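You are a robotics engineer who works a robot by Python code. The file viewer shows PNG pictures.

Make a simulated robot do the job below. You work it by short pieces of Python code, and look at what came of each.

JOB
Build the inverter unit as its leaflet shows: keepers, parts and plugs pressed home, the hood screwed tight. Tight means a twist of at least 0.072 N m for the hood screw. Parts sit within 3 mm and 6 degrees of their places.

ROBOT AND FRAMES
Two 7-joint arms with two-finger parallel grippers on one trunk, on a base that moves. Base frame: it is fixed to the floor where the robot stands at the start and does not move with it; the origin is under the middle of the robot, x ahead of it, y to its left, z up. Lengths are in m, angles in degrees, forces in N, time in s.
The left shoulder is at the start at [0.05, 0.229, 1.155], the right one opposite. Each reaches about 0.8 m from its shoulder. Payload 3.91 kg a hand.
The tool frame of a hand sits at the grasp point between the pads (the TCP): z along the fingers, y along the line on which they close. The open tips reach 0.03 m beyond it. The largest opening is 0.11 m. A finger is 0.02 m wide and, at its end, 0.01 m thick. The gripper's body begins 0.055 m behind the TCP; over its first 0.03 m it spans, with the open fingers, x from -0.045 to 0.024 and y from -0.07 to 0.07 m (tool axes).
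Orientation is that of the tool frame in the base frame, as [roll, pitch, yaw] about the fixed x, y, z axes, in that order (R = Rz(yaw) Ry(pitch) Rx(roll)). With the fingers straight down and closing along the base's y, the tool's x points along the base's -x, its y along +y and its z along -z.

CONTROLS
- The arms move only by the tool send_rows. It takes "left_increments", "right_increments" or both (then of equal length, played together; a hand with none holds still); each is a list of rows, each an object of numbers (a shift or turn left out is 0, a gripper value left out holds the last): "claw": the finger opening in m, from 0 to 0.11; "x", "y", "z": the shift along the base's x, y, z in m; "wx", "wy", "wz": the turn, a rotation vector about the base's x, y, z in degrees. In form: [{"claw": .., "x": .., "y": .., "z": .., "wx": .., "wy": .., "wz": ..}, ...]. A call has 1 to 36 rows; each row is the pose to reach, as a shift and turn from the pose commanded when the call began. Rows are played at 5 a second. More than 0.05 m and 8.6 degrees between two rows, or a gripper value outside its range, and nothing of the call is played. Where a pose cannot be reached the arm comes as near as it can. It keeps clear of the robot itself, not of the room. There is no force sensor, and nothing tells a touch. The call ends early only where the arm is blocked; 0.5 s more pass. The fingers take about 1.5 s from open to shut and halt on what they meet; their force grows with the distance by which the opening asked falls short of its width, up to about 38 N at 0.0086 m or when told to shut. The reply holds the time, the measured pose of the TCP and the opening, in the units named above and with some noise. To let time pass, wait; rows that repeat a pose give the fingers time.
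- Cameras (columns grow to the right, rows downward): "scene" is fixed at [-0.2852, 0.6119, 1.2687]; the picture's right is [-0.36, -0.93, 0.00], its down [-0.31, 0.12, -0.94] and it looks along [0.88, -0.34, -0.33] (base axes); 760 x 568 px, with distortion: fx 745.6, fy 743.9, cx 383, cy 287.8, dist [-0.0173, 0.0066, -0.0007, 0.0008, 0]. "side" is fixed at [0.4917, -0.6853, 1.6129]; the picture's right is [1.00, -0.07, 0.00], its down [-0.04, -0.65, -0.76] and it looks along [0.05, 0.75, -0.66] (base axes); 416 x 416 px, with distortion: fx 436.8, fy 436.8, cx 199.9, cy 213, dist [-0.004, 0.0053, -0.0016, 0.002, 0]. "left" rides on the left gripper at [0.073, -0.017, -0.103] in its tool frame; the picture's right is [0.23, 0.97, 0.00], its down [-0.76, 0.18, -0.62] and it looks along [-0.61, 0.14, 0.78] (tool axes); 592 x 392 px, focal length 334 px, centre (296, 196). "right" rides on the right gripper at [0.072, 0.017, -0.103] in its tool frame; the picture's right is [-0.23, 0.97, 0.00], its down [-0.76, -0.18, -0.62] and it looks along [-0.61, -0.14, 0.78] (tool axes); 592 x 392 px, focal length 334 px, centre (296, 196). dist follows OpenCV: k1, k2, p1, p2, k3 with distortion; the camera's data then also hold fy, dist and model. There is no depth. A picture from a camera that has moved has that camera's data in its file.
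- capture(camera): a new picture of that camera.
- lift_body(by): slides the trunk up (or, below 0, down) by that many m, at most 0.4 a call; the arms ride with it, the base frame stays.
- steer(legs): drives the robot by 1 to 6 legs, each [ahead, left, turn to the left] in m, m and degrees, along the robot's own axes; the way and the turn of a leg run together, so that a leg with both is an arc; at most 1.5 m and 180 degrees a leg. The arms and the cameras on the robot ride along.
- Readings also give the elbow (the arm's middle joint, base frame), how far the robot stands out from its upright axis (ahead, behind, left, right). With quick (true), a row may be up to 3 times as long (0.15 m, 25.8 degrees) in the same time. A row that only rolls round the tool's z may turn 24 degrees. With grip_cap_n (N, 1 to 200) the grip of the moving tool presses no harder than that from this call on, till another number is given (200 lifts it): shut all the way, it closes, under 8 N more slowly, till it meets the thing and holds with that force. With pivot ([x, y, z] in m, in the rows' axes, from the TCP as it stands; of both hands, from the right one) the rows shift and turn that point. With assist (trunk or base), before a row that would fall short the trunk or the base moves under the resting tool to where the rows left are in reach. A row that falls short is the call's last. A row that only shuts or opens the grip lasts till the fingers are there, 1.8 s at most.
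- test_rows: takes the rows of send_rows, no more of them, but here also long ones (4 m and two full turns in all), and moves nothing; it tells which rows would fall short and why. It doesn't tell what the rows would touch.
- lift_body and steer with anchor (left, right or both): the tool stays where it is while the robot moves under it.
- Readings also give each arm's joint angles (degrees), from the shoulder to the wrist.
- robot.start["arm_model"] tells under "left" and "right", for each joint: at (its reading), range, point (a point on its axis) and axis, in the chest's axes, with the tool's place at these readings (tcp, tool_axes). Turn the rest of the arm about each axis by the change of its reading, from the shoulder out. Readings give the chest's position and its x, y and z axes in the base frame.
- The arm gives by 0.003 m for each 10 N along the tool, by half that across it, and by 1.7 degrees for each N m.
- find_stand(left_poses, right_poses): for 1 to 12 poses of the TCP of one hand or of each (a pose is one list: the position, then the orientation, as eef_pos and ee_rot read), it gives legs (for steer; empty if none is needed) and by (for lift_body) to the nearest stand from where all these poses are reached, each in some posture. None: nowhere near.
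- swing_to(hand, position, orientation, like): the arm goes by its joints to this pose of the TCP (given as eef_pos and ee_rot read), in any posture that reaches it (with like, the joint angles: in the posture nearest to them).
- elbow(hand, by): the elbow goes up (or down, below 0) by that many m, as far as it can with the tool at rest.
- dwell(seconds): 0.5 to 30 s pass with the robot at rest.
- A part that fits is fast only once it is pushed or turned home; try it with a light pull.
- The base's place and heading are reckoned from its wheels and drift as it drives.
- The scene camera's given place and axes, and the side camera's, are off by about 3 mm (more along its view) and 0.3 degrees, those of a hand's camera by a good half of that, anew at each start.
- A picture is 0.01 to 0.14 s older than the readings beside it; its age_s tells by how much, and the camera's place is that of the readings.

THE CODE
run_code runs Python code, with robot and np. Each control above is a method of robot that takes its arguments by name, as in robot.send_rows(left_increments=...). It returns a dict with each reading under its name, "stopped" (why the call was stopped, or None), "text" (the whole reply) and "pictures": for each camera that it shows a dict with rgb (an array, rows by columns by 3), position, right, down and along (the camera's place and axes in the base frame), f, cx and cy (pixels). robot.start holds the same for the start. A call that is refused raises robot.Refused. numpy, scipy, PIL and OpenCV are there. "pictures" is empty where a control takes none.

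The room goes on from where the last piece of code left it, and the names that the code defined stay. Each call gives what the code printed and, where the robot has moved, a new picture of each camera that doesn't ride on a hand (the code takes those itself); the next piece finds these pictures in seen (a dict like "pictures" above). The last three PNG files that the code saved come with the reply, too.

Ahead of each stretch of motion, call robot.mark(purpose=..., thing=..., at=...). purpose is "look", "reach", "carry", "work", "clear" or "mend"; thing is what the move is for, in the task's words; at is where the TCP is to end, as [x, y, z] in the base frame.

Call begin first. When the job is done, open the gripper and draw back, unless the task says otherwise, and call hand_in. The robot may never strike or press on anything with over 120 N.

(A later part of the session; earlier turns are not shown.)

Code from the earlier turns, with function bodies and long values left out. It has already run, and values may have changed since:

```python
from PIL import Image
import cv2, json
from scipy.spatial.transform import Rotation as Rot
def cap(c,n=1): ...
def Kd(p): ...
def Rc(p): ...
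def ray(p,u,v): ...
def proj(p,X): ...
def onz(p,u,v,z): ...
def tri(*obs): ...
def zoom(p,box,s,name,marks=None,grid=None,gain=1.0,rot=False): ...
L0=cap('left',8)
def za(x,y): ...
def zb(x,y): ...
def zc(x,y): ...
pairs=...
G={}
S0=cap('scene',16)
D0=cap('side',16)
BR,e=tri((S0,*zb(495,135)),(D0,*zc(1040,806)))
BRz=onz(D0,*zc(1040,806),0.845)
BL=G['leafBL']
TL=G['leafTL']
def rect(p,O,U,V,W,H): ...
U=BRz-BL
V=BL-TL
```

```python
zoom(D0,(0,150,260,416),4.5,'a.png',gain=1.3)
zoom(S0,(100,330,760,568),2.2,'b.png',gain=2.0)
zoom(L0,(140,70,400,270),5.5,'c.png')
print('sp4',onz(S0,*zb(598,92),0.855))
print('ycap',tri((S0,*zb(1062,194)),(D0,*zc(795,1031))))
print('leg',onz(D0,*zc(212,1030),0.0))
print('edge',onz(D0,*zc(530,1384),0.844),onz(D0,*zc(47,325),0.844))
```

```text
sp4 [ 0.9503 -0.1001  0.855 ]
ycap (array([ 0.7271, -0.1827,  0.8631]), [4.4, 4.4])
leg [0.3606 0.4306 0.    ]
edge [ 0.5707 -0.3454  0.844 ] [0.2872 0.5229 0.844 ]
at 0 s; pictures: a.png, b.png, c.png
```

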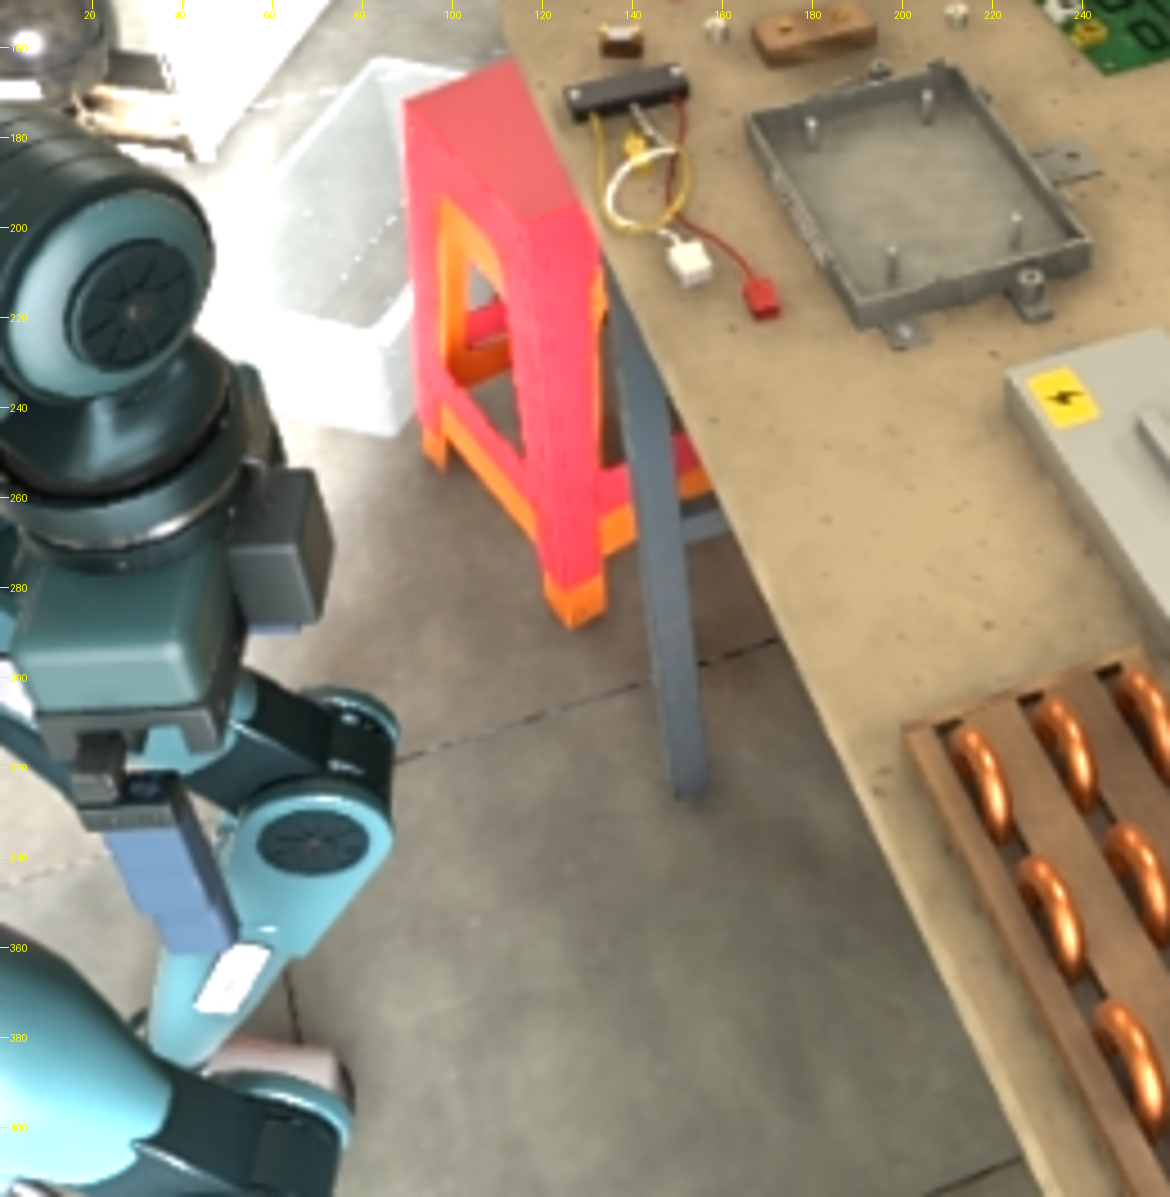

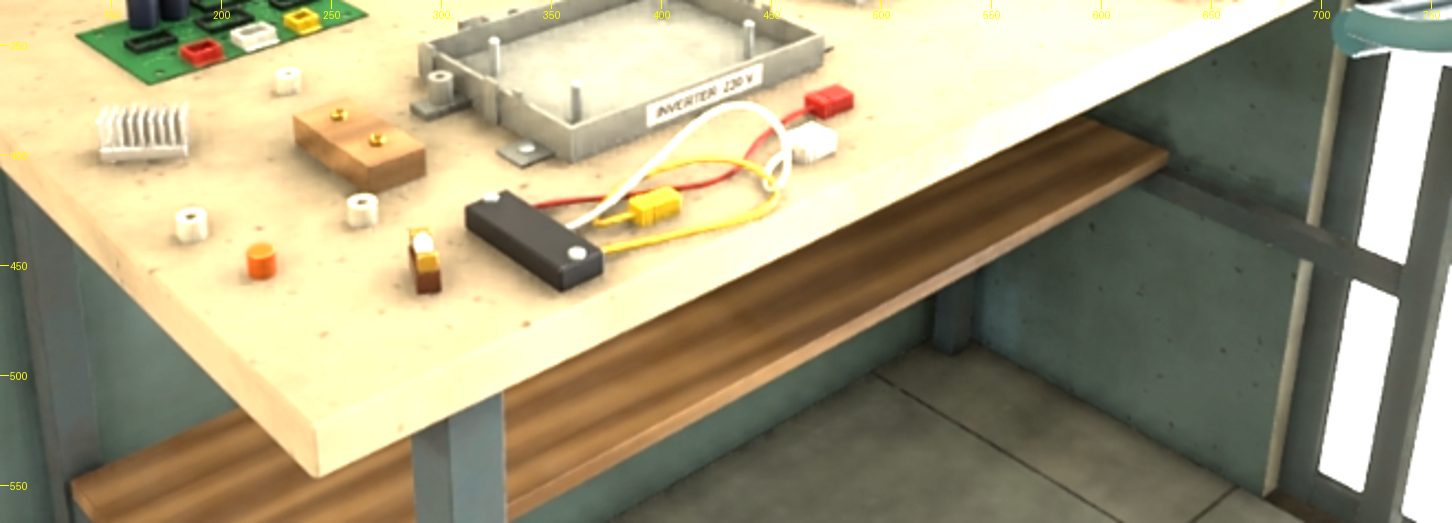

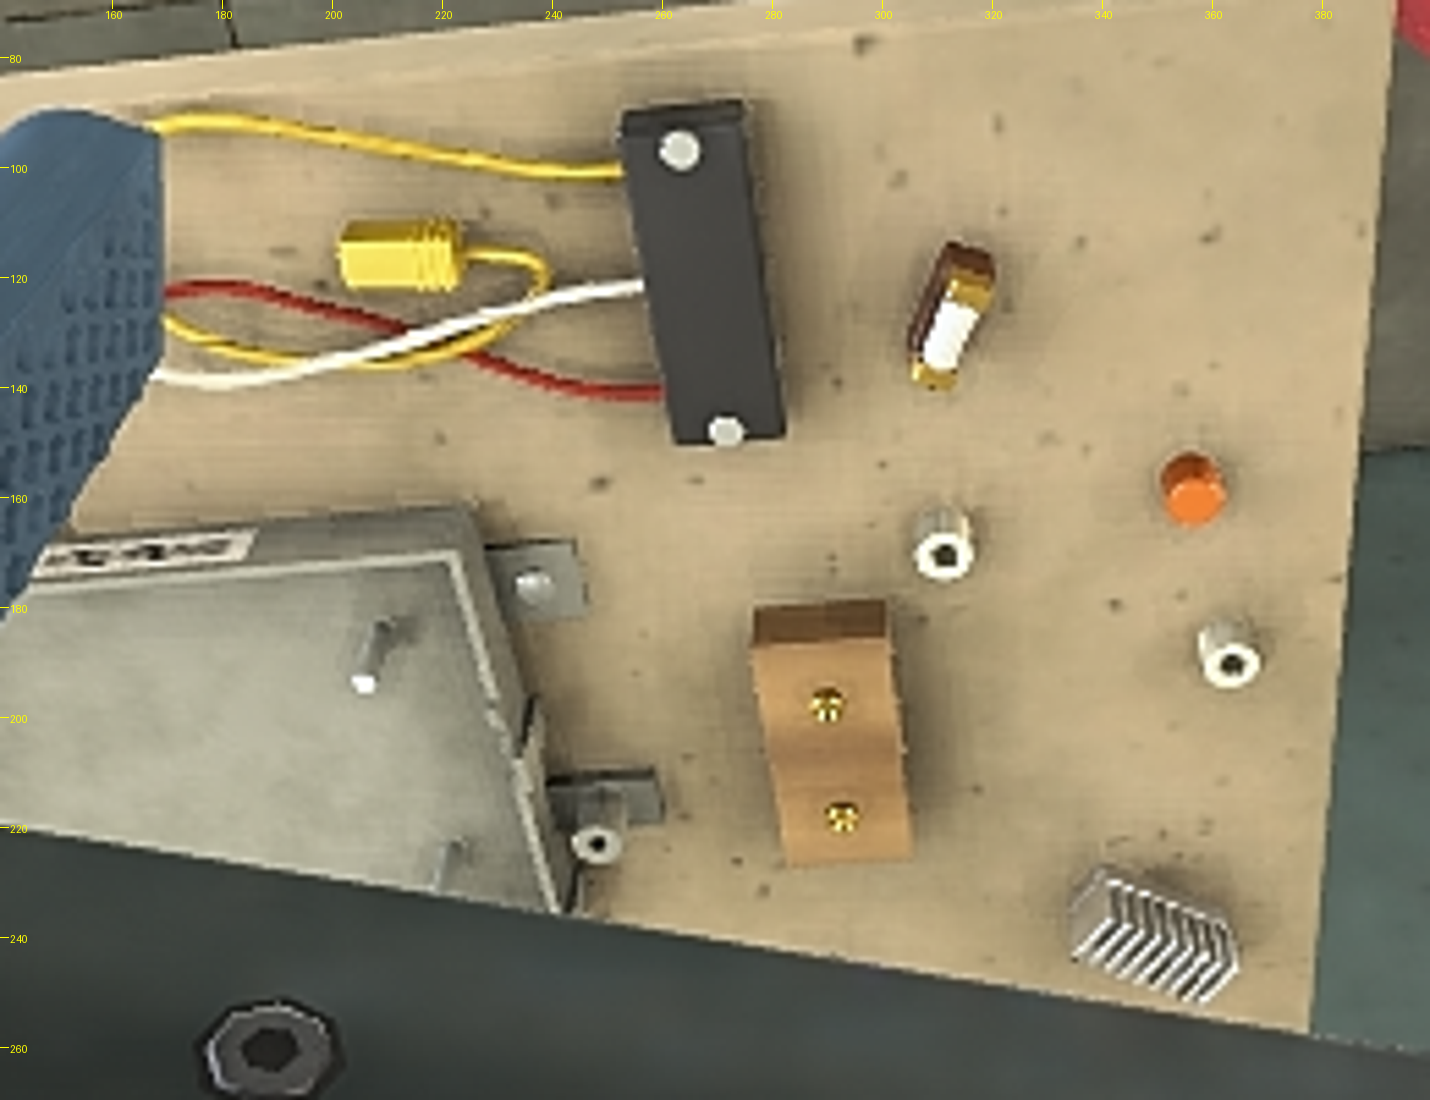

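```python
from scipy.optimize import least_squares
AM=robot.start['arm_model']
def Rz(a): return Rot.from_euler('z',a,degrees=True).as_matrix()
def Ry(a): return Rot.from_euler('y',a,degrees=True).as_matrix()
def Rx(a): return Rot.from_euler('x',a,degrees=True).as_matrix()
def rodr(ax,t):
    K=np.array([[0,-ax[2],ax[1]],[ax[2],0,-ax[0]],[-ax[1],ax[0],0]]); return np.eye(3)+np.sin(t)*K+(1-np.cos(t))*K@K
AX={h:[np.array(a)/np.linalg.norm(a) for a in AM[h]['axis']] for h in AM}
PT={h:np.array(AM[h]['point']) for h in AM}
def fk(h,q,full=False):
    m=AM[h];R=np.eye(3);t=np.zeros(3);pts=[];axs=[]
    for i in range(7):
        pts.append(R@PT[h][i]+t);axs.append(R@AX[h][i])
        Ri=rodr(AX[h][i],np.radians(q[i]-m['at'][i])); t=t+R@(PT[h][i]-Ri@PT[h][i]); R=R@Ri
    p=R@np.array(m['tcp'])+t; Rt=R@np.array(m['tool_axes']).T
    return (p,Rt,np.array(pts),np.array(axs)) if full else (p,Rt)
def ik(h,p,R,q0,it=150,center=0.02):
    rg=np.array(AM[h]['range']);q=np.array(q0,float);mid=rg.mean(1);hw=(rg[:,1]-rg[:,0])/2
    for k in range(it):
        pp,RR,pts,axs=fk(h,q,True)
        e=np.r_[p-pp,0.2*Rot.from_matrix(R@RR.T).as_rotvec()]
        J=np.vstack([np.cross(axs,pp-pts).T,0.2*axs.T])
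        Ji=J.T@np.linalg.inv(J@J.T+1e-5*np.eye(6))
        n=(q-mid)/hw
        dq=Ji@e+(np.eye(7)-Ji@J)@(-center*8*n**5 if k<it-15 else 0*n)
        s=np.abs(dq).max(); dq*=min(1,0.2/max(s,1e-9))
        q=np.clip(q+np.degrees(dq),rg[:,0]+1,rg[:,1]-1)
    pp,RR=fk(h,q)
    return q,np.linalg.norm(p-pp),np.degrees(np.linalg.norm(Rot.from_matrix(R@RR.T).as_rotvec())),np.min(np.minimum(q-rg[:,0],rg[:,1]-q))
RD=np.diag([-1.,1,-1])
def Rdown(yaw,tilt=0): # tilt>0: fingers point forward (away from the camera side)
    return Rz(yaw)@Ry(-tilt)@RD
TH=19.0
def uv(p): return (Rz(-TH)@np.r_[p[:2],0])[:2]
for k in G: print(k,uv(G[k]),end=' | ')
print()
for n,p in dict(sp4=[0.9503,-0.1001],ycap=[0.7271,-0.1827],coilFL=onz(S0,*zb(970,225),0.844),coilBL=onz(S0,*zb(680,150),0.844),trayFL=onz(S0,*zb(1274,443),0.844),trayBL=onz(S0,*zb(968,345),0.844),handleEnd=onz(D0,*zc(988,818),0.858)).items(): print(n,np.array(p),uv(np.array(p)))
X,e=tri((S0,*zb(967,147)),(D0,*zc(880,890)));print('coil top?',X,e)
for y in(-0.1,0,0.1):
    o,r=ray(D0,87,330); print('knee',o+r*(y-o[1])/r[1])
print(onz(D0,77,392,0.2),onz(D0,77,392,0.3))
a=np.array([robot.capture(camera='left')['pictures']['left']['position'] for i in range(6)]);print(a)
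```

```text
keepA [0.5591 0.363 ] | sp1 [0.6126 0.3728] | sp2 [0.57   0.3001] | sp3 [0.7304 0.2524] | keepB [ 0.7785 -0.0254] | keepC [ 0.7527 -0.1916] | keepD [ 0.6309 -0.4994] | pinFL [0.5836 0.1505] | pinBL [0.6637 0.1506] | pinBR [0.6639 0.0143] | pinFR [0.5837 0.0148] | brdFL [0.7908 0.3132] | brdFR [0.7977 0.1555] | brdBR [0.8964 0.1597] | leafBL [0.8532 0.0942] | leafTL [1.0011 0.0893] | tip [ 0.8096 -0.1358] | hoodFL [ 0.602  -0.1075] | hoodFR [ 0.6019 -0.3041] | hoodBR [ 0.6957 -0.3069] | hoodBL [ 0.6969 -0.1052] | tblcorner [0.4413 0.403 ] | tblcorner2 [1.0904 0.4007] | bossR [ 0.6512 -0.033 ] | bossL [0.6498 0.1977] | 
sp4 [ 0.9503 -0.1001] [ 0.8659 -0.404 ]
ycap [ 0.7271 -0.1827] [ 0.628  -0.4095]
coilFL [ 0.7644 -0.1644  0.844 ] [ 0.6692 -0.4043]
coilBL [ 0.8934 -0.1085  0.844 ] [ 0.8094 -0.3934]
trayFL [ 0.5356 -0.1246  0.844 ] [ 0.4658 -0.2922]
trayBL [ 0.6508 -0.0842  0.844 ] [ 0.5879 -0.2915]
handleEnd [ 0.8678 -0.0506  0.858 ] [ 0.8041 -0.3304]
coil top? [ 0.7635 -0.1421  0.8927] [18.1, 18.1]
knee [ 0.2756 -0.1     0.7693]
knee [0.2387 0.     0.6251]
knee [0.2018 0.1    0.481 ]
[0.1269 0.0513 0.2   ] [ 0.1527 -0.0008  0.3   ]
[[0.1929 0.3847 1.2354]
 [0.1929 0.3847 1.2354]
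 [0.1929 0.3847 1.2354]
 [0.1929 0.3847 1.2354]
 [0.1929 0.3847 1.2354]
 [0.1929 0.3847 1.2354]]
at 0 s; pictures: none, as the robot has not moved
```

```python
q0={'left':np.array(AM['left']['at']),'right':np.array(AM['right']['at'])}
def chk(h,u,v,z,R,st,cz):
    p=np.array([u-st[0],v-st[1],z-cz]); 
    q,e,a,m=ik(h,p,R,q0[h],it=80)
    return q,e,a,m
T=[('left','sp1',.613,.373,.875,0,0),('left','board',.86,.27,.885,0,0),('left','fuse',.50,.31,.88,0,0),('left','relay',.81,.03,.88,0,0),('left','pinBR',.664,.014,.885,0,0),('left','pinFR_hi',.584,.014,.98,0,0),
('left','plugY',.49,.14,.87,-90,45),('left','plugR',.53,-.01,.87,-90,45),('left','plugIn',.59,.08,.895,0,-45),('left','plugIn+',.59,.08,.895,0,45),
('right','sp4',.866,-.404,.875,0,0),('right','sp4t',.866,-.404,.875,0,15),('right','keepD',.63,-.5,.875,0,0),('right','driver',.805,-.28,.87,90,0),('right','hood',.65,.083,.92,0,0),('right','pinBR',.664,.014,.885,0,0),('right','pinBL',.664,.15,.885,0,0),('right','plugIn+',.59,.08,.895,0,45),('right','plugIn',.59,.08,.895,0,-45),('left','screwR',.65,-.033,1.05,0,0),('right','screwL',.65,.198,1.05,0,0)]
for st,cz in [((0.21,-0.05),1.155),((0.25,-0.05),1.155),((0.25,-0.05),1.22)]:
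    print(st,cz)
    for h,n,u,v,z,yaw,t in T:
        q,e,a,m=chk(h,u,v,z,Rdown(yaw,t),st,cz); print('  ',h,n,q.round(0),round(e*1000,1),round(a,1),round(m))
```

```text
(0.21, -0.05) 1.155
   left sp1 [ 41.  75. -50. 103.  78. -85.  24.] 0.0 0.0 30
   left board [-65. 146.  36.  43. 138. -65.   5.] 185.3 20.2 1
   left fuse [ 14.  92. -34. 132.  78. -73.  43.] 0.0 0.0 12
   left relay [-65. 146.  52.  69. 118. -60.  45.] 228.8 26.6 1
   left pinBR [-65. 146.  55.  99. 103. -58.  72.] 126.7 17.6 1
   left pinFR_hi [-65. 146.  69. 115. 104. -72.  83.] 47.7 8.3 1
   left plugY [ 32.  82. -64. 131. 105. -42. -63.] 0.0 0.0 13
   left plugR [ 30.  45. -55. 126.  71. -60. -29.] 0.0 0.0 18
   left plugIn [-65. 146.  46.  86. 145. -84.  39.] 112.5 18.5 1
   left plugIn+ [-65. 146.  41. 140.  25. -80. 135.] 80.8 12.4 1
   right sp4 [ -65.  146.   41.   37.  -44.   68. -171.] 213.4 26.7 1
   right sp4t [ -65.  146.   32.   53.  -46.   45. -171.] 140.4 15.1 1
   right keepD [ -51.  117.   19.   95.  -73.   55. -164.] 0.0 0.0 8
   right driver [ -65.  143.   71.   69.  -67.   72. -171.] 242.5 73.4 1
   right hood [-65. 146.  68.  95. -76.  64. -89.] 290.7 38.4 1
   right pinBR [-65. 146.  62.  96. -78.  60. -96.] 245.1 32.4 1
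   right pinBL [-65. 146.  67.  92. -79.  60. -83.] 376.1 47.1 1
   right plugIn+ [ -65.  146.   65.  131. -130.  103.  -20.] 363.3 59.9 1
   right plugIn [ -65.  146.   60.   81.  -28.   75. -122.] 309.9 42.9 1
   left screwR [-65. 146.  78.  96. 111. -83.  74.] 107.9 16.1 1
   right screwL [-65. 146.  81.  86. -68.  76. -85.] 378.9 48.6 1
(0.25, -0.05) 1.155
   left sp1 [ 25.  82. -37. 111.  79. -82.  26.] 0.0 0.0 33
   left board [-65. 146.  34.  55. 135. -61.  10.] 120.3 13.7 1
   left fuse [ 19. 102. -46. 139.  77. -64.  45.] 0.0 0.0 5
   left relay [-65. 146.  53.  77. 114. -59.  52.] 191.5 23.3 1
   left pinBR [-65. 146.  55. 107.  99. -58.  79.] 108.0 15.9 1
   left pinFR_hi [-65. 146.  70. 123. 103. -72.  91.] 38.9 7.5 1
   left plugY [ 35.  88. -73. 137. 103. -35. -64.] 0.0 0.0 7
   left plugR [ 29.  48. -59. 133.  66. -57. -23.] 0.0 0.0 11
   left plugIn [-65. 146.  45.  95. 144. -79.  43.] 88.9 15.5 1
   left plugIn+ [-65. 146.  40. 143.  24. -88. 140.] 116.3 19.5 1
   right sp4 [ -65.  146.   35.   50.  -44.   62. -171.] 143.2 17.3 1
   right sp4t [ -65.  146.   27.   65.  -49.   40. -168.] 71.3 7.3 1
   right keepD [ -40.  110.   10.  104.  -80.   56. -160.] 0.0 0.0 12
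   right driver [ -65.  140.   66.   79.  -70.   67. -171.] 193.9 67.5 1
   right hood [-65. 146.  69. 101. -79.  64. -82.] 276.0 38.2 1
   right pinBR [-65. 146.  63. 102. -81.  60. -88.] 228.8 31.7 1
   right pinBL [-65. 146.  68.  98. -81.  60. -77.] 361.6 47.0 1
   right plugIn+ [ -65.  146.   66.  137. -125.  110.   -5.] 373.5 70.2 1
   right plugIn [ -65.  146.   61.   87.  -29.   70. -119.] 292.1 41.7 1
   left screwR [-65. 146.  79. 104. 111. -82.  81.] 89.4 14.5 1
   right screwL [-65. 146.  82.  91. -69.  76. -79.] 363.7 48.5 1
(0.25, -0.05) 1.22
   left sp1 [ 22.  77. -43. 106.  73. -75.  25.] 0.0 0.0 38
   left board [-65. 146.  30.  55. 139. -53.   8.] 176.7 19.0 1
   left fuse [ 16.  93. -54. 133.  64. -61.  48.] 0.0 0.0 11
   left relay [-65. 146.  47.  78. 113. -50.  53.] 233.4 27.3 1
   left pinBR [-65. 146.  49. 106.  93. -49.  83.] 154.8 21.3 1
   left pinFR_hi [-65. 146.  60. 123.  94. -62.  94.] 68.2 12.0 1
   left plugY [ 25.  80. -73. 128.  99. -31. -69.] 0.0 0.0 16
   left plugR [ 23.  47. -63. 124.  63. -50. -32.] 0.0 0.0 20
   left plugIn [-65. 146.  40.  92. 144. -72.  39.] 137.1 21.8 1
   left plugIn+ [-65. 146.  33. 143.  12. -93. 148.] 179.9 28.0 1
   right sp4 [ -65.  146.   32.   50.  -41.   55. -171.] 202.3 22.6 1
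   right sp4t [ -65.  146.   24.   64.  -45.   32. -170.] 144.8 14.2 1
   right keepD [ -56.  117.   12.   99.  -78.   42. -160.] 0.0 0.0 10
   right driver [ -65.  139.   63.   79.  -68.   61. -171.] 253.2 70.7 1
   right hood [-65. 146.  64. 103. -85.  57. -78.] 306.3 41.1 1
   right pinBR [-65. 146.  57. 103. -88.  52. -84.] 266.9 35.5 1
   right pinBL [-65. 146.  63.  99. -89.  54. -72.] 393.3 49.9 1
   right plugIn+ [ -65.  146.   57.  139. -130.  114.   13.] 424.1 84.6 1
   right plugIn [ -65.  146.   56.   88.  -30.   64. -122.] 325.9 44.9 1
   left screwR [-65. 146.  71. 107. 106. -73.  83.] 102.3 16.2 1
   right screwL [-65. 146.  77.  94. -73.  69. -76.] 373.6 49.4 1
at 0 s; pictures: none, as the robot has not moved
```

```python
def ik(h,p,R,q0,wc=0.002):
    rg=np.array(AM[h]['range']);mid=rg.mean(1);hw=(rg[:,1]-rg[:,0])/2
    def f(q):
        pp,RR=fk(h,q); n=(q-mid)/hw
        return np.r_[p-pp,0.2*Rot.from_matrix(R@RR.T).as_rotvec(),wc*n**3]
    def J(q):
        pp,RR,pts,axs=fk(h,q,True); n=(q-mid)/hw
        return np.vstack([-np.radians(np.cross(axs,pp-pts).T),-np.radians(0.2*axs.T),np.diag(wc*3*n**2/hw)])
    s=least_squares(f,np.clip(q0,rg[:,0]+1.1,rg[:,1]-1.1),jac=J,bounds=(rg[:,0]+1,rg[:,1]-1),max_nfev=100)
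    q=s.x;pp,RR=fk(h,q)
    return q,np.linalg.norm(p-pp),np.degrees(np.linalg.norm(Rot.from_matrix(R@RR.T).as_rotvec())),np.min(np.minimum(q-rg[:,0],rg[:,1]-q))
def chk(h,u,v,z,R,st,cz):
    return ik(h,np.array([u-st[0],v-st[1],z-cz]),R,q0[h])
for st,cz in [((0.21,-0.03),1.155),((0.25,-0.03),1.155)]:
    print(st,cz)
    for h,n,u,v,z,yaw,t in T:
        q,e,a,m=chk(h,u,v,z,Rdown(yaw,t),st,cz); print('  ',h,n,q.round(0),round(e*1000,1),round(a,1),round(m))
```

```text
(0.21, -0.03) 1.155
   left sp1 [ 65.  77. -77. 105.  81. -80.  28.] 0.0 0.0 35
   left board [ 80.  15. -72.  17.  73. -85.   2.] 0.1 0.0 15
   left fuse [ 35.  88. -54. 134.  76. -77.  46.] 0.0 0.0 10
   left relay [-65. 146.  47.  98. 106. -39.  53.] 125.8 22.1 1
   left pinBR [-65. 146.  50. 114.  99. -44.  71.] 78.9 15.2 1
   left pinFR_hi [-65. 146.  67. 121. 103. -64.  81.] 35.5 8.8 1
   left plugY [ 10.  74. -39. 132.  95. -49. -55.] 0.0 0.0 12
   left plugR [ 40.  44. -66. 125.  70. -55. -23.] 0.0 0.0 19
   left plugIn [  83.   24. -103.   79.  124. -100.   54.] 0.0 0.0 15
   left plugIn+ [-65. 146.  39. 141.  28. -63. 127.] 36.6 8.6 1
   right sp4 [ -65.  146.   24.   68.  -46.   43. -171.] 69.0 13.5 1
   right sp4t [ -65.  146.   21.   71.  -47.   31. -170.] 50.1 7.5 1
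   right keepD [ -50.  116.   18.   93.  -72.   55. -168.] 0.0 0.0 4
   right driver [ -65.  146.   26.  100. -123.   23. -171.] 50.0 32.0 1
   right hood [ -65.  146.   60.  120.  -81.   39. -100.] 163.1 28.4 1
   right pinBR [ -65.  146.   54.  117.  -83.   39. -104.] 132.8 23.1 1
   right pinBL [-65. 146.  58. 121. -84.  32. -98.] 229.5 33.6 1
   right plugIn+ [ -65.  146.   55.  136. -138.   44.  -65.] 165.9 29.8 1
   right plugIn [ -65.  146.   55.  117.  -38.   45. -119.] 178.7 36.4 1
   left screwR [-65. 146.  76. 111. 109. -68.  73.] 63.4 16.1 1
   right screwL [-65. 146.  76. 118. -75.  42. -98.] 213.8 39.6 1
(0.25, -0.03) 1.155
   left sp1 [ 54.  83. -68. 113.  80. -79.  30.] 0.0 0.0 31
   left board [ 80.  32. -86.  50.  85. -84.  18.] 0.0 0.0 31
   left fuse [  4. 101. -31. 140.  75. -65.  51.] 0.0 0.0 4
   left relay [-65. 146.  48. 102. 105. -41.  57.] 108.2 19.6 1
   left pinBR [-65. 146.  51. 119.  96. -46.  76.] 69.7 13.7 1
   left pinFR_hi [-65. 146.  69. 127. 102. -65.  88.] 31.7 7.9 1
   left plugY [ 10.  82. -47. 138.  94. -39. -55.] 0.0 0.0 6
   left plugR [ 36.  46. -67. 132.  63. -55. -18.] 0.0 0.0 12
   left plugIn [  82.   28. -102.   90.  123.  -96.   60.] 0.0 0.0 19
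   left plugIn+ [-65. 146.  39. 143.  30. -63. 126.] 41.1 11.1 1
   right sp4 [ -65.  146.   23.   70.  -46.   45. -171.] 45.3 9.3 1
   right sp4t [ -65.  146.   20.   73.  -48.   32. -169.] 24.4 3.8 1
   right keepD [ -39.  109.    9.  101.  -80.   58. -164.] 0.0 0.0 8
   right driver [ -64.  146.   25.  105. -121.   27. -171.] 41.3 28.4 1
   right hood [-65. 146.  61. 124. -83.  40. -96.] 156.0 27.6 1
   right pinBR [-65. 146.  54. 122. -84.  40. -99.] 124.5 22.0 1
   right pinBL [-65. 146.  59. 124. -85.  32. -95.] 222.1 32.9 1
   right plugIn+ [ -65.  146.   56.  140. -138.   46.  -62.] 165.5 31.0 1
   right plugIn [ -65.  146.   55.  121.  -38.   44. -117.] 172.3 34.4 1
   left screwR [-65. 146.  78. 116. 109. -69.  79.] 56.4 14.5 1
   right screwL [-65. 146.  78. 122. -75.  42. -94.] 207.5 38.9 1
at 0 s; pictures: none, as the robot has not moved
```

```python
SEED={'left':[[60,45,-70,90,80,-80,30],[30,60,-40,110,60,-80,70],[70,30,-70,80,100,-80,-60]],'right':[[60,45,70,90,-80,80,-120],[30,60,40,110,-60,80,-60],[70,30,70,80,-100,80,100]]}
def chk(h,u,v,z,R,st,cz):
    rs=[ik(h,np.array([u-st[0],v-st[1],z-cz]),R,np.array(s,float)) for s in SEED[h]]
    return min(rs,key=lambda r:r[1]*1000+r[2]-0.01*r[3])
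for st,cz in [((0.23,-0.03),1.155)]:
    print(st,cz)
    for h,n,u,v,z,yaw,t in T:
        q,e,a,m=chk(h,u,v,z,Rdown(yaw,t),st,cz); print('  ',h,n,q.round(0),round(e*1000,1),round(a,1),round(m),'elbow',fk(h,q,True)[2][3].round(2))
def eul(R): return Rot.from_matrix(R).as_euler('xyz',degrees=True)
def W(u,v,z): return Rz(TH)@np.array([u,v,z])
def pose(u,v,z,yaw=0,t=0): return [float(x) for x in np.r_[W(u,v,z),eul(Rdown(TH+yaw,t))]]
r=robot.find_stand(left_poses=[pose(.613,.373,.875),pose(.86,.27,.885),pose(.5,.31,.88),pose(.81,.03,.88),pose(.664,.014,.885)],right_poses=[pose(.866,-.404,.875),pose(.63,-.5,.875),pose(.664,.014,.885),pose(.65,.083,.92)])
print(r['text'])
```

```text
(0.23, -0.03) 1.155
   left sp1 [ 60.  80. -73. 109.  81. -79.  29.] 0.0 0.0 35 elbow [ 0.12  0.53 -0.03]
   left board [ 80.  25. -83.  38.  82. -84.  12.] 0.0 0.0 31 elbow [ 0.33  0.34 -0.05]
   left fuse [  1.  94. -24. 137.  76. -71.  48.] 0.0 0.0 7 elbow [0.07 0.54 0.02]
   left relay [ 81.   9. -91.  54.  84. -83.  45.] 0.0 0.0 32 elbow [ 0.36  0.26 -0.05]
   left pinBR [ 85.  22. -99.  97.  84. -80.  76.] 0.0 0.0 35 elbow [ 0.34  0.33 -0.03]
   left pinFR_hi [ 103.   25. -100.  116.   98.  -81.   90.] 0.0 0.0 28 elbow [0.33 0.34 0.06]
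   left plugY [ 10.  78. -42. 135.  95. -44. -55.] 0.0 0.0 9 elbow [ 0.08  0.53 -0.07]
   left plugR [ 38.  45. -67. 128.  67. -55. -21.] 0.0 0.0 16 elbow [ 0.2   0.44 -0.18]
   left plugIn [  83.   26. -103.   85.  123.  -98.   57.] 0.0 0.0 17 elbow [ 0.33  0.35 -0.04]
   left plugIn+ [  25.   33.  -62.  140.   -4. -102.   66.] 0.0 0.0 4 elbow [ 0.17  0.38 -0.24]
   right sp4 [  80.   18.  -79.   10. -100.   82.  171.] 0.5 0.1 1 elbow [ 0.35 -0.31 -0.05]
   right sp4t [  80.   41.  -91.   53.  -95.   65. -167.] 0.0 0.0 5 elbow [ 0.29 -0.42 -0.04]
   right keepD [  65.   81.  -78.   97.  -95.   78. -164.] 0.0 0.0 8 elbow [ 0.11 -0.53 -0.02]
   right driver [ 83.  34. -96.  66. -91.  79. 122.] 0.0 0.0 36 elbow [ 0.31 -0.39 -0.04]
   right hood [  91.   -6. -100.   76.  -87.   81.  -99.] 0.0 0.0 17 elbow [ 0.36 -0.18  0.  ]
   right pinBR [  88.    6. -102.   85.  -91.   78. -101.] 0.0 0.0 29 elbow [ 0.36 -0.24 -0.02]
   right pinBL [  82.  -21.  -96.   52.  -94.   83. -107.] 0.0 0.0 2 elbow [ 0.33 -0.1  -0.04]
   right plugIn+ [  91.  -14. -114.  105. -133.   92.  -52.] 0.0 0.0 9 elbow [ 0.35 -0.14 -0.  ]
   right plugIn [  79.  -13. -100.   48.  -54.  100. -118.] 0.0 0.0 10 elbow [ 0.34 -0.14 -0.06]
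   left screwR [109.  14. -97.  94. 108. -86.  78.] 0.0 0.0 29 elbow [0.34 0.29 0.1 ]
   right screwL [ 103.  -22.  -90.   55.  -78.   88. -103.] 19.2 5.2 1 elbow [ 0.32 -0.09  0.06]
legs: [[0.3, 0.0, 0.0], [0.0, 0.0, 15.0]]
by: -0.1
at 0 s; pictures: scene, side
```

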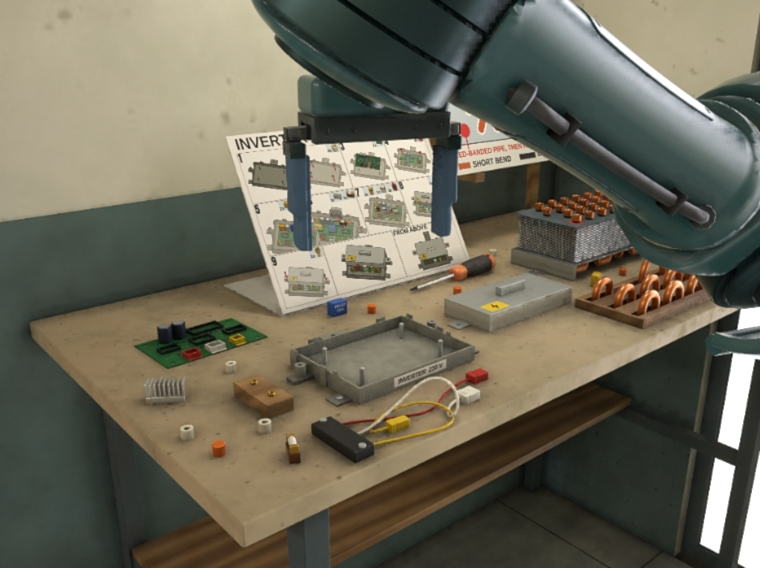

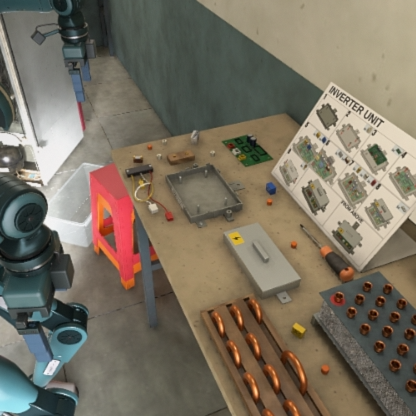

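```python
R0=cap('right',4)
robot.mark(purpose='reach',thing='spacers of the inverter unit',at=[0.37,0.53,1.13])
r=robot.steer(legs=[[0.26,0.023,19.0]])
print(r['text'])
L1=cap('left',6);R1=cap('right',6)
for p in(L1,R1): print({k:v for k,v in p.items() if k!='rgb'})
zoom(L1,(0,0,592,300),2.5,'a.png');zoom(R1,(0,0,592,300),2.5,'b.png')
```

```text
t: 2.2
left_eef_pos: [0.3654, 0.5336, 1.1316]
left_ee_rot: [-180.0, 0.0, -160.7]
left_grip_width: 0.1101
left_joint angles: [34.1, 119.7, -14.3, 124.0, 123.0, -94.2, 22.7]
left_elbow: [0.0658, 0.5311, 1.2898]
right_eef_pos: [0.6353, -0.1091, 1.1026]
right_ee_rot: [-179.9, 0.1, -160.7]
right_grip_width: 0.1099
right_joint angles: [-12.7, 113.5, 34.2, 129.1, -59.7, 90.2, -131.2]
right_elbow: [0.5061, -0.3808, 1.2831]
trunk travel left (down, up): [-0.375, 0.128]
robot x, y, heading: [0.2457, 0.0693, 19.3]
stands out: [0.355, 0.295, 0.573, 0.581]
chest position: [0.2481, 0.0683, 1.157]
chest axes: [[0.9436, 0.331, -0.0004], [-0.331, 0.9436, -0.0001], [0.0003, 0.0002, 1.0]]
{'position': array([0.3025, 0.494 , 1.2358]), 'right': array([-0.536 ,  0.8442, -0.0008]), 'down': array([0.6603, 0.4198, 0.6227]), 'along': array([ 0.526 ,  0.3332, -0.7825]), 'f': 333.8, 'cx': 296.0, 'cy': 196.0, 'age_s': 0.019, 'r': {'stopped': None, 'taken': ''}}
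{'position': array([ 0.561 , -0.1167,  1.2076]), 'right': array([-0.1068,  0.9943, -0.0012]), 'down': array([0.7773, 0.0842, 0.6235]), 'along': array([ 0.62  ,  0.0657, -0.7819]), 'f': 333.8, 'cx': 296.0, 'cy': 196.0, 'age_s': 0.033, 'r': {'stopped': None, 'taken': ''}}
at 2 s; pictures: scene, side, a.png, b.png
```

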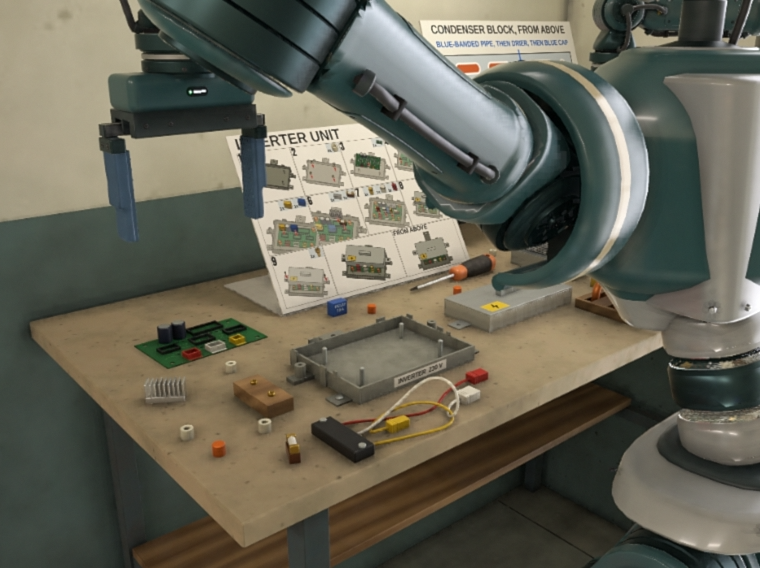

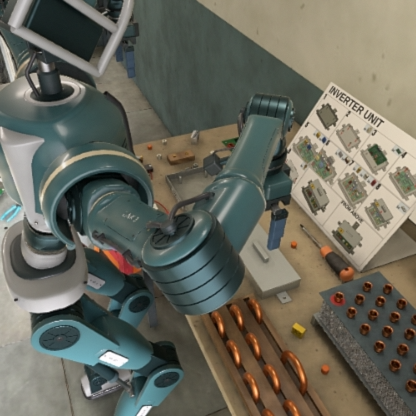

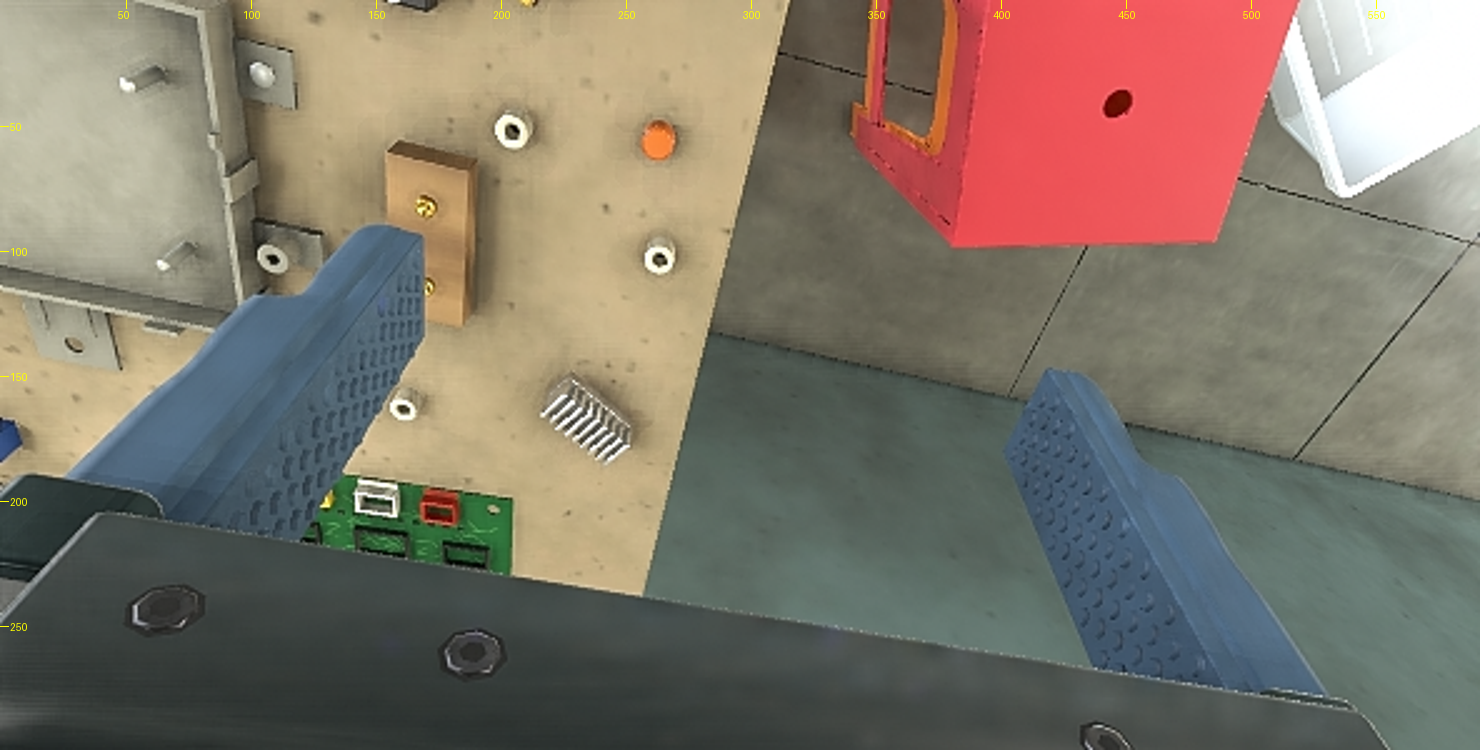

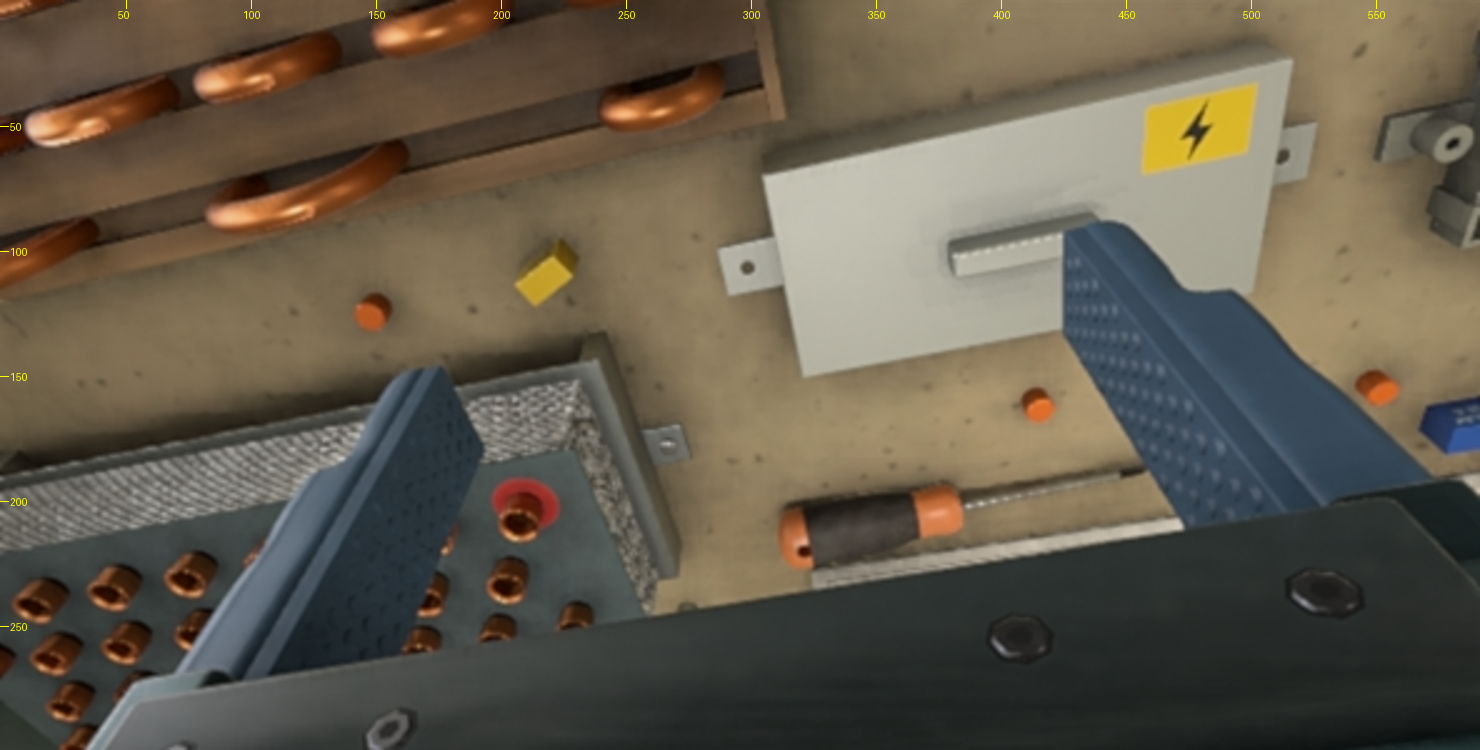

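```python
S1=cap('scene',16)
Image.fromarray(rect(S1,TL,U,V,1400,1000)).save('a.png')
def zl(x,y,s=2.5,x0=0,y0=0): return (x0+x/s-0.5,y0+y/s-0.5)
for n,p,px,z in [('sp2',L1,zl(512,132),.8564),('sp1',L1,zl(659,260),.8569),('sp3',L1,zl(403,409),.8567),('keepA',L1,zl(659,143),.8577),('pinFL',L1,zl(127,85),.8713),('pinBL',L1,zl(163,265),.8719),('bossL',L1,zl(272,259),.866),
                 ('keepD',R1,zl(372,316),.856),('keepC',R1,zl(1039,407),.856),('keepB',R1,zl(1381,391),.856),('bossR',R1,zl(1452,144),.866)]:
    X=onz(p,*px,z); print(n,X,((X-G[n])*1000).round(1))
for n,p,px,z in [('sp2',L0,zl(944,556,5.5,140,70),.8564),('sp1',L0,zl(1232,665,5.5,140,70),.8569),('keepA',L0,zl(1193,498,5.5,140,70),.8577),('pinFL',L0,zl(364,684,5.5,140,70),.8713),('bossL',L0,zl(598,845,5.5,140,70),.866)]:
    X=onz(p,*px,z); print('L0',n,X,((X-G[n])*1000).round(1))
```

```text
sp2 [0.443  0.4653 0.8564] [ 1.8 -4.   0. ]
sp1 [0.4596 0.547  0.8569] [ 1.8 -4.9 -0. ]
sp3 [0.6073 0.4714 0.8567] [-1.1 -5.1 -0. ]
keepA [0.4125 0.5211 0.8577] [ 2.1 -4.1 -0. ]
pinFL [0.5038 0.3285 0.8713] [ 0.9 -3.8  0. ]
pinBL [0.5775 0.3541 0.8719] [-1.1 -4.4 -0. ]
bossL [0.5516 0.394  0.866 ] [ 1.6 -4.5  0.1]
keepD [ 0.7553 -0.2678  0.856 ] [-3.9 -1.   4.1]
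keepC [0.7704 0.0547 0.856 ] [-3.7 -9.3  2.8]
keepB [0.7433 0.2186 0.856 ] [ -1.  -10.9   1.8]
bossR [0.6284 0.1709 0.866 ] [ 2.  -9.9  1.6]
L0 sp2 [0.4392 0.4632 0.8564] [-2.  -6.1  0. ]
L0 sp1 [0.455  0.5448 0.8569] [-2.8 -7.2 -0. ]
L0 keepA [0.4083 0.5174 0.8577] [-2.2 -7.9 -0. ]
L0 pinFL [0.5004 0.3274 0.8713] [-2.4 -4.9  0. ]
L0 bossL [0.5474 0.3928 0.866 ] [-2.7 -5.7  0.1]
at 2 s; pictures: a.png
```

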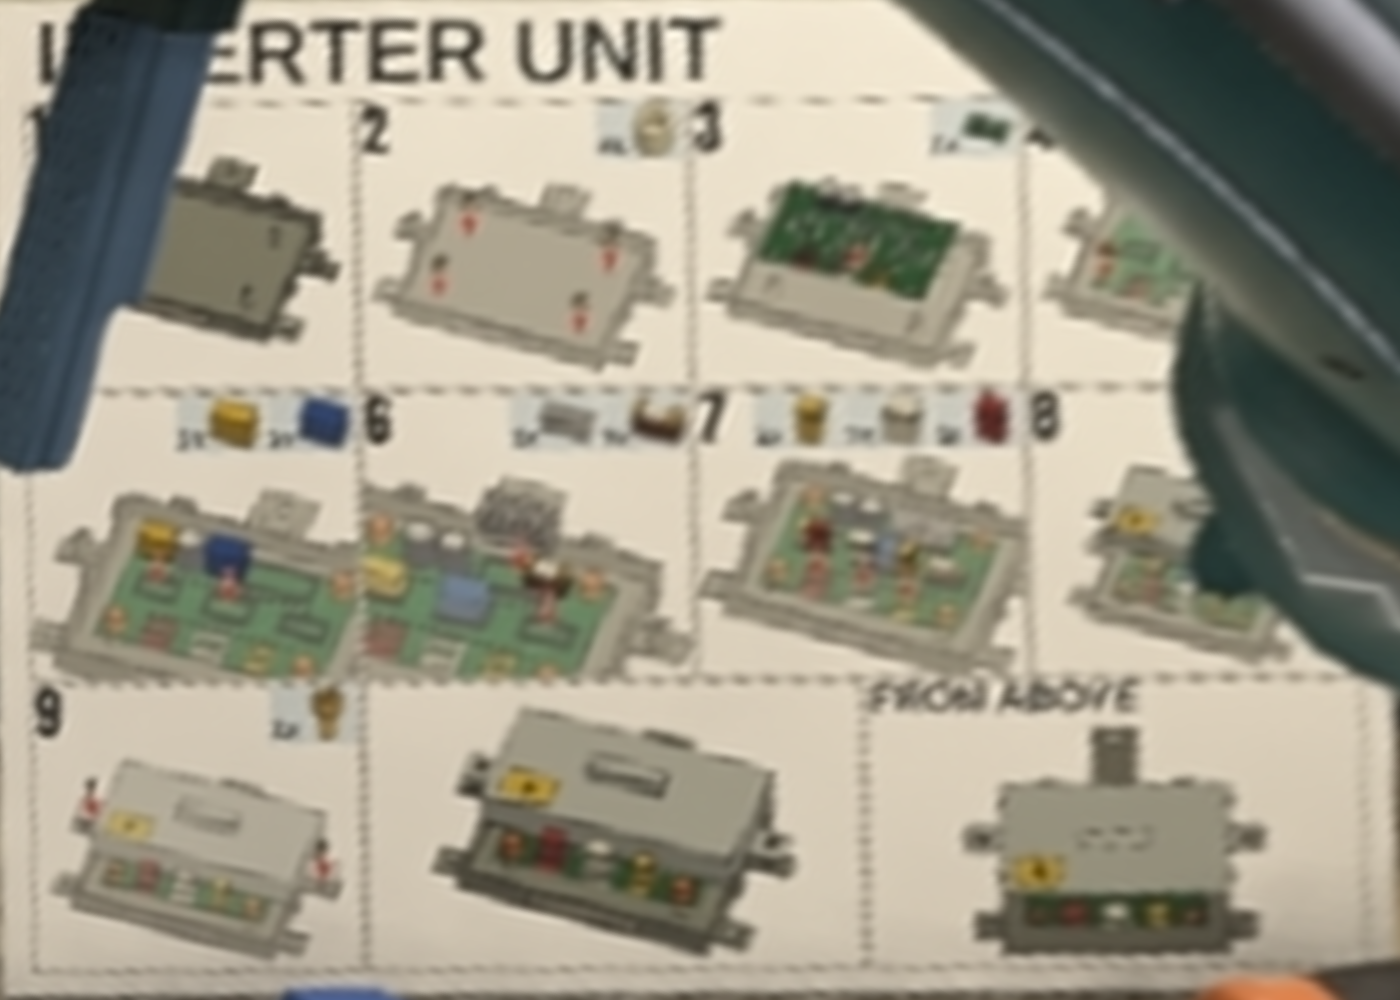

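```python
from scipy.spatial.transform import Slerp
from scipy.interpolate import PchipInterpolator
RT=Rz(TH)
def T2W(p): return RT@np.array(p,float)
def W2T(p): return (RT.T@np.array(p,float).T).T
def meas(r,h): return np.array(r[h+'_eef_pos']),Rot.from_euler('xyz',r[h+'_ee_rot'],degrees=True).as_matrix()
LAST=r
CMD={'left':[np.array([0.3654,0.5336,1.1318]),Rdown(19.3),0.11],'right':[np.array([0.6353,-0.1091,1.1028]),Rdown(19.3),0.11]}
def path(h,wps,v=0.04,w=7.5,n=None,ease=True):
    # wps: (table-frame pos or None, world R or None, claw or None)
    P=[CMD[h][0]];Rs=[CMD[h][1]];C=[CMD[h][2]]
    for p,R,c in wps:
        P.append(P[-1] if p is None else T2W(p));Rs.append(Rs[-1] if R is None else R);C.append(C[-1] if c is None else c)
    P=np.array(P);d=[]
    for i in range(1,len(P)):
        dR=Rs[i-1].T@Rs[i]; rv=np.degrees(Rot.from_matrix(dR).as_rotvec())
        d.append(max(np.linalg.norm(P[i]-P[i-1])/v,np.linalg.norm(rv)/w,1e-3))
    s=np.r_[0,np.cumsum(d)]
    PT_=W2T(P)
    fp=PchipInterpolator(s,PT_) if len(s)>2 else (lambda x:PT_[0]+(PT_[1]-PT_[0])*x/s[1])
    sl=Slerp(s,Rot.from_matrix(Rs))
    N=n or max(1,int(np.ceil(s[-1]*(1.15 if ease else 1)+(0.6 if ease and s[-1]>1 else 0))))
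    while True:
        t=np.arange(1,N+1)/N
        if ease and N>2:
            a=min(0.5,1.5/N); vm=1/(1-a)
            t=np.where(t<a,vm*t*t/(2*a),np.where(t>1-a,1-vm*(1-t)**2/(2*a),vm*(t-a/2)))
        ss=np.clip(t*s[-1],0,s[-1])
        out=[(T2W(fp(x)),sl(x).as_matrix(),float(np.interp(x,s,C))) for x in ss]
        prev=CMD[h];ok=True
        for o in out:
            if np.linalg.norm(o[0]-prev[0])>0.049 or np.degrees(np.linalg.norm(Rot.from_matrix(o[1]@prev[1].T).as_rotvec()))>8.5: ok=False
            prev=o
        if ok: return out
        N+=1
def torows(h,out):
    rows=[];cp=CMD[h][2]
    for p,R,c in out:
        d=p-CMD[h][0]; rv=np.degrees(Rot.from_matrix(R@CMD[h][1].T).as_rotvec())
        row=dict(x=d[0],y=d[1],z=d[2],wx=rv[0],wy=rv[1],wz=rv[2])
        if abs(c-cp)>1e-7: row['claw']=c;cp=c
        rows.append({k:round(float(v),6) for k,v in row.items()})
    return rows
def status(h,r=None):
    r=r or LAST;p,R=meas(r,h)
    return f"{h} t={r['t']} meas(T)={W2T(p)} cmd(T)={W2T(CMD[h][0])} err_mm={(W2T(p-CMD[h][0])*1000).round(1)} rot_err={W2T(np.degrees(Rot.from_matrix(R@CMD[h][1].T).as_rotvec())).round(2)} grip={r[h+'_grip_width']} q={r[h+'_joint angles']} chestz={r['chest position'][2]}"
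def play(outs,test=False,quiet=False,**kw):
    global LAST
    args={h+'_increments':torows(h,o) for h,o in outs.items()}
    if test:
        r=robot.test_rows(**args); print(r['text']); return r
    r=robot.send_rows(**args,**kw); LAST=r
    for h,o in outs.items(): CMD[h]=[o[-1][0].copy(),o[-1][1].copy(),o[-1][2]]
    extra=[l for l in r['text'].split('\n') if l.split(':')[0] not in r]
    if r['stopped'] or extra: print('STOPPED:',r['stopped'],extra)
    if not quiet:
        for h in outs: print(status(h))
    return r
def go(h,wps,v=0.04,w=7.5,n=None,ease=True,test=False,hold=0,**kw):
    o=path(h,wps,v,w,n,ease); o=o+[o[-1]]*hold
    return play({h:o},test=test,**kw)
def Rt(yaw=0,tilt=0): return Rdown(TH+yaw,tilt)
def mark(purpose,thing,p): robot.mark(purpose=purpose,thing=thing,at=[round(float(x),4) for x in T2W(p)])
PICS=[]
def shot(h,n=4):
    p=cap(h,n); p['h']=h; p['meas']=meas(LAST,h); p['cmd']=[np.copy(x) for x in CMD[h]]; p['read']={k:v for k,v in LAST.items() if k not in('pictures','text')}; p['id']=len(PICS); PICS.append(p); return p
for p,h in((L1,'left'),(R1,'right')):
    p['h']=h;p['meas']=meas(LAST,h);p['cmd']=[np.copy(x) for x in CMD[h]];p['read']={k:v for k,v in LAST.items() if k not in('pictures','text')};p['id']=len(PICS);PICS.append(p)
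sp2=W2T([0.443,0.4653,0.8564]);print(sp2)
tg=[sp2[0]-0.005,sp2[1],0.985]
go('left',[(tg,Rt(0),0.034)],test=True)
mark('reach','spacer',[sp2[0],sp2[1],0.877])
go('left',[(tg,Rt(0),0.034)])
a=shot('left');zoom(a,(0,0,592,300),2.5,'a.png')
```

```text
[0.5704 0.2957 0.8564]
every row is in reach
left t=3.7 meas(T)=[0.5608 0.2942 0.9828] cmd(T)=[0.5654 0.2957 0.985 ] err_mm=[-4.5 -1.5 -2.2] rot_err=[ 0.1 -0.1  0.1] grip=0.0342 q=[-16.3, 115.9, 10.6, 135.3, 103.1, -67.6, 48.6] chestz=1.157
at 4 s; pictures: scene, side, a.png
```

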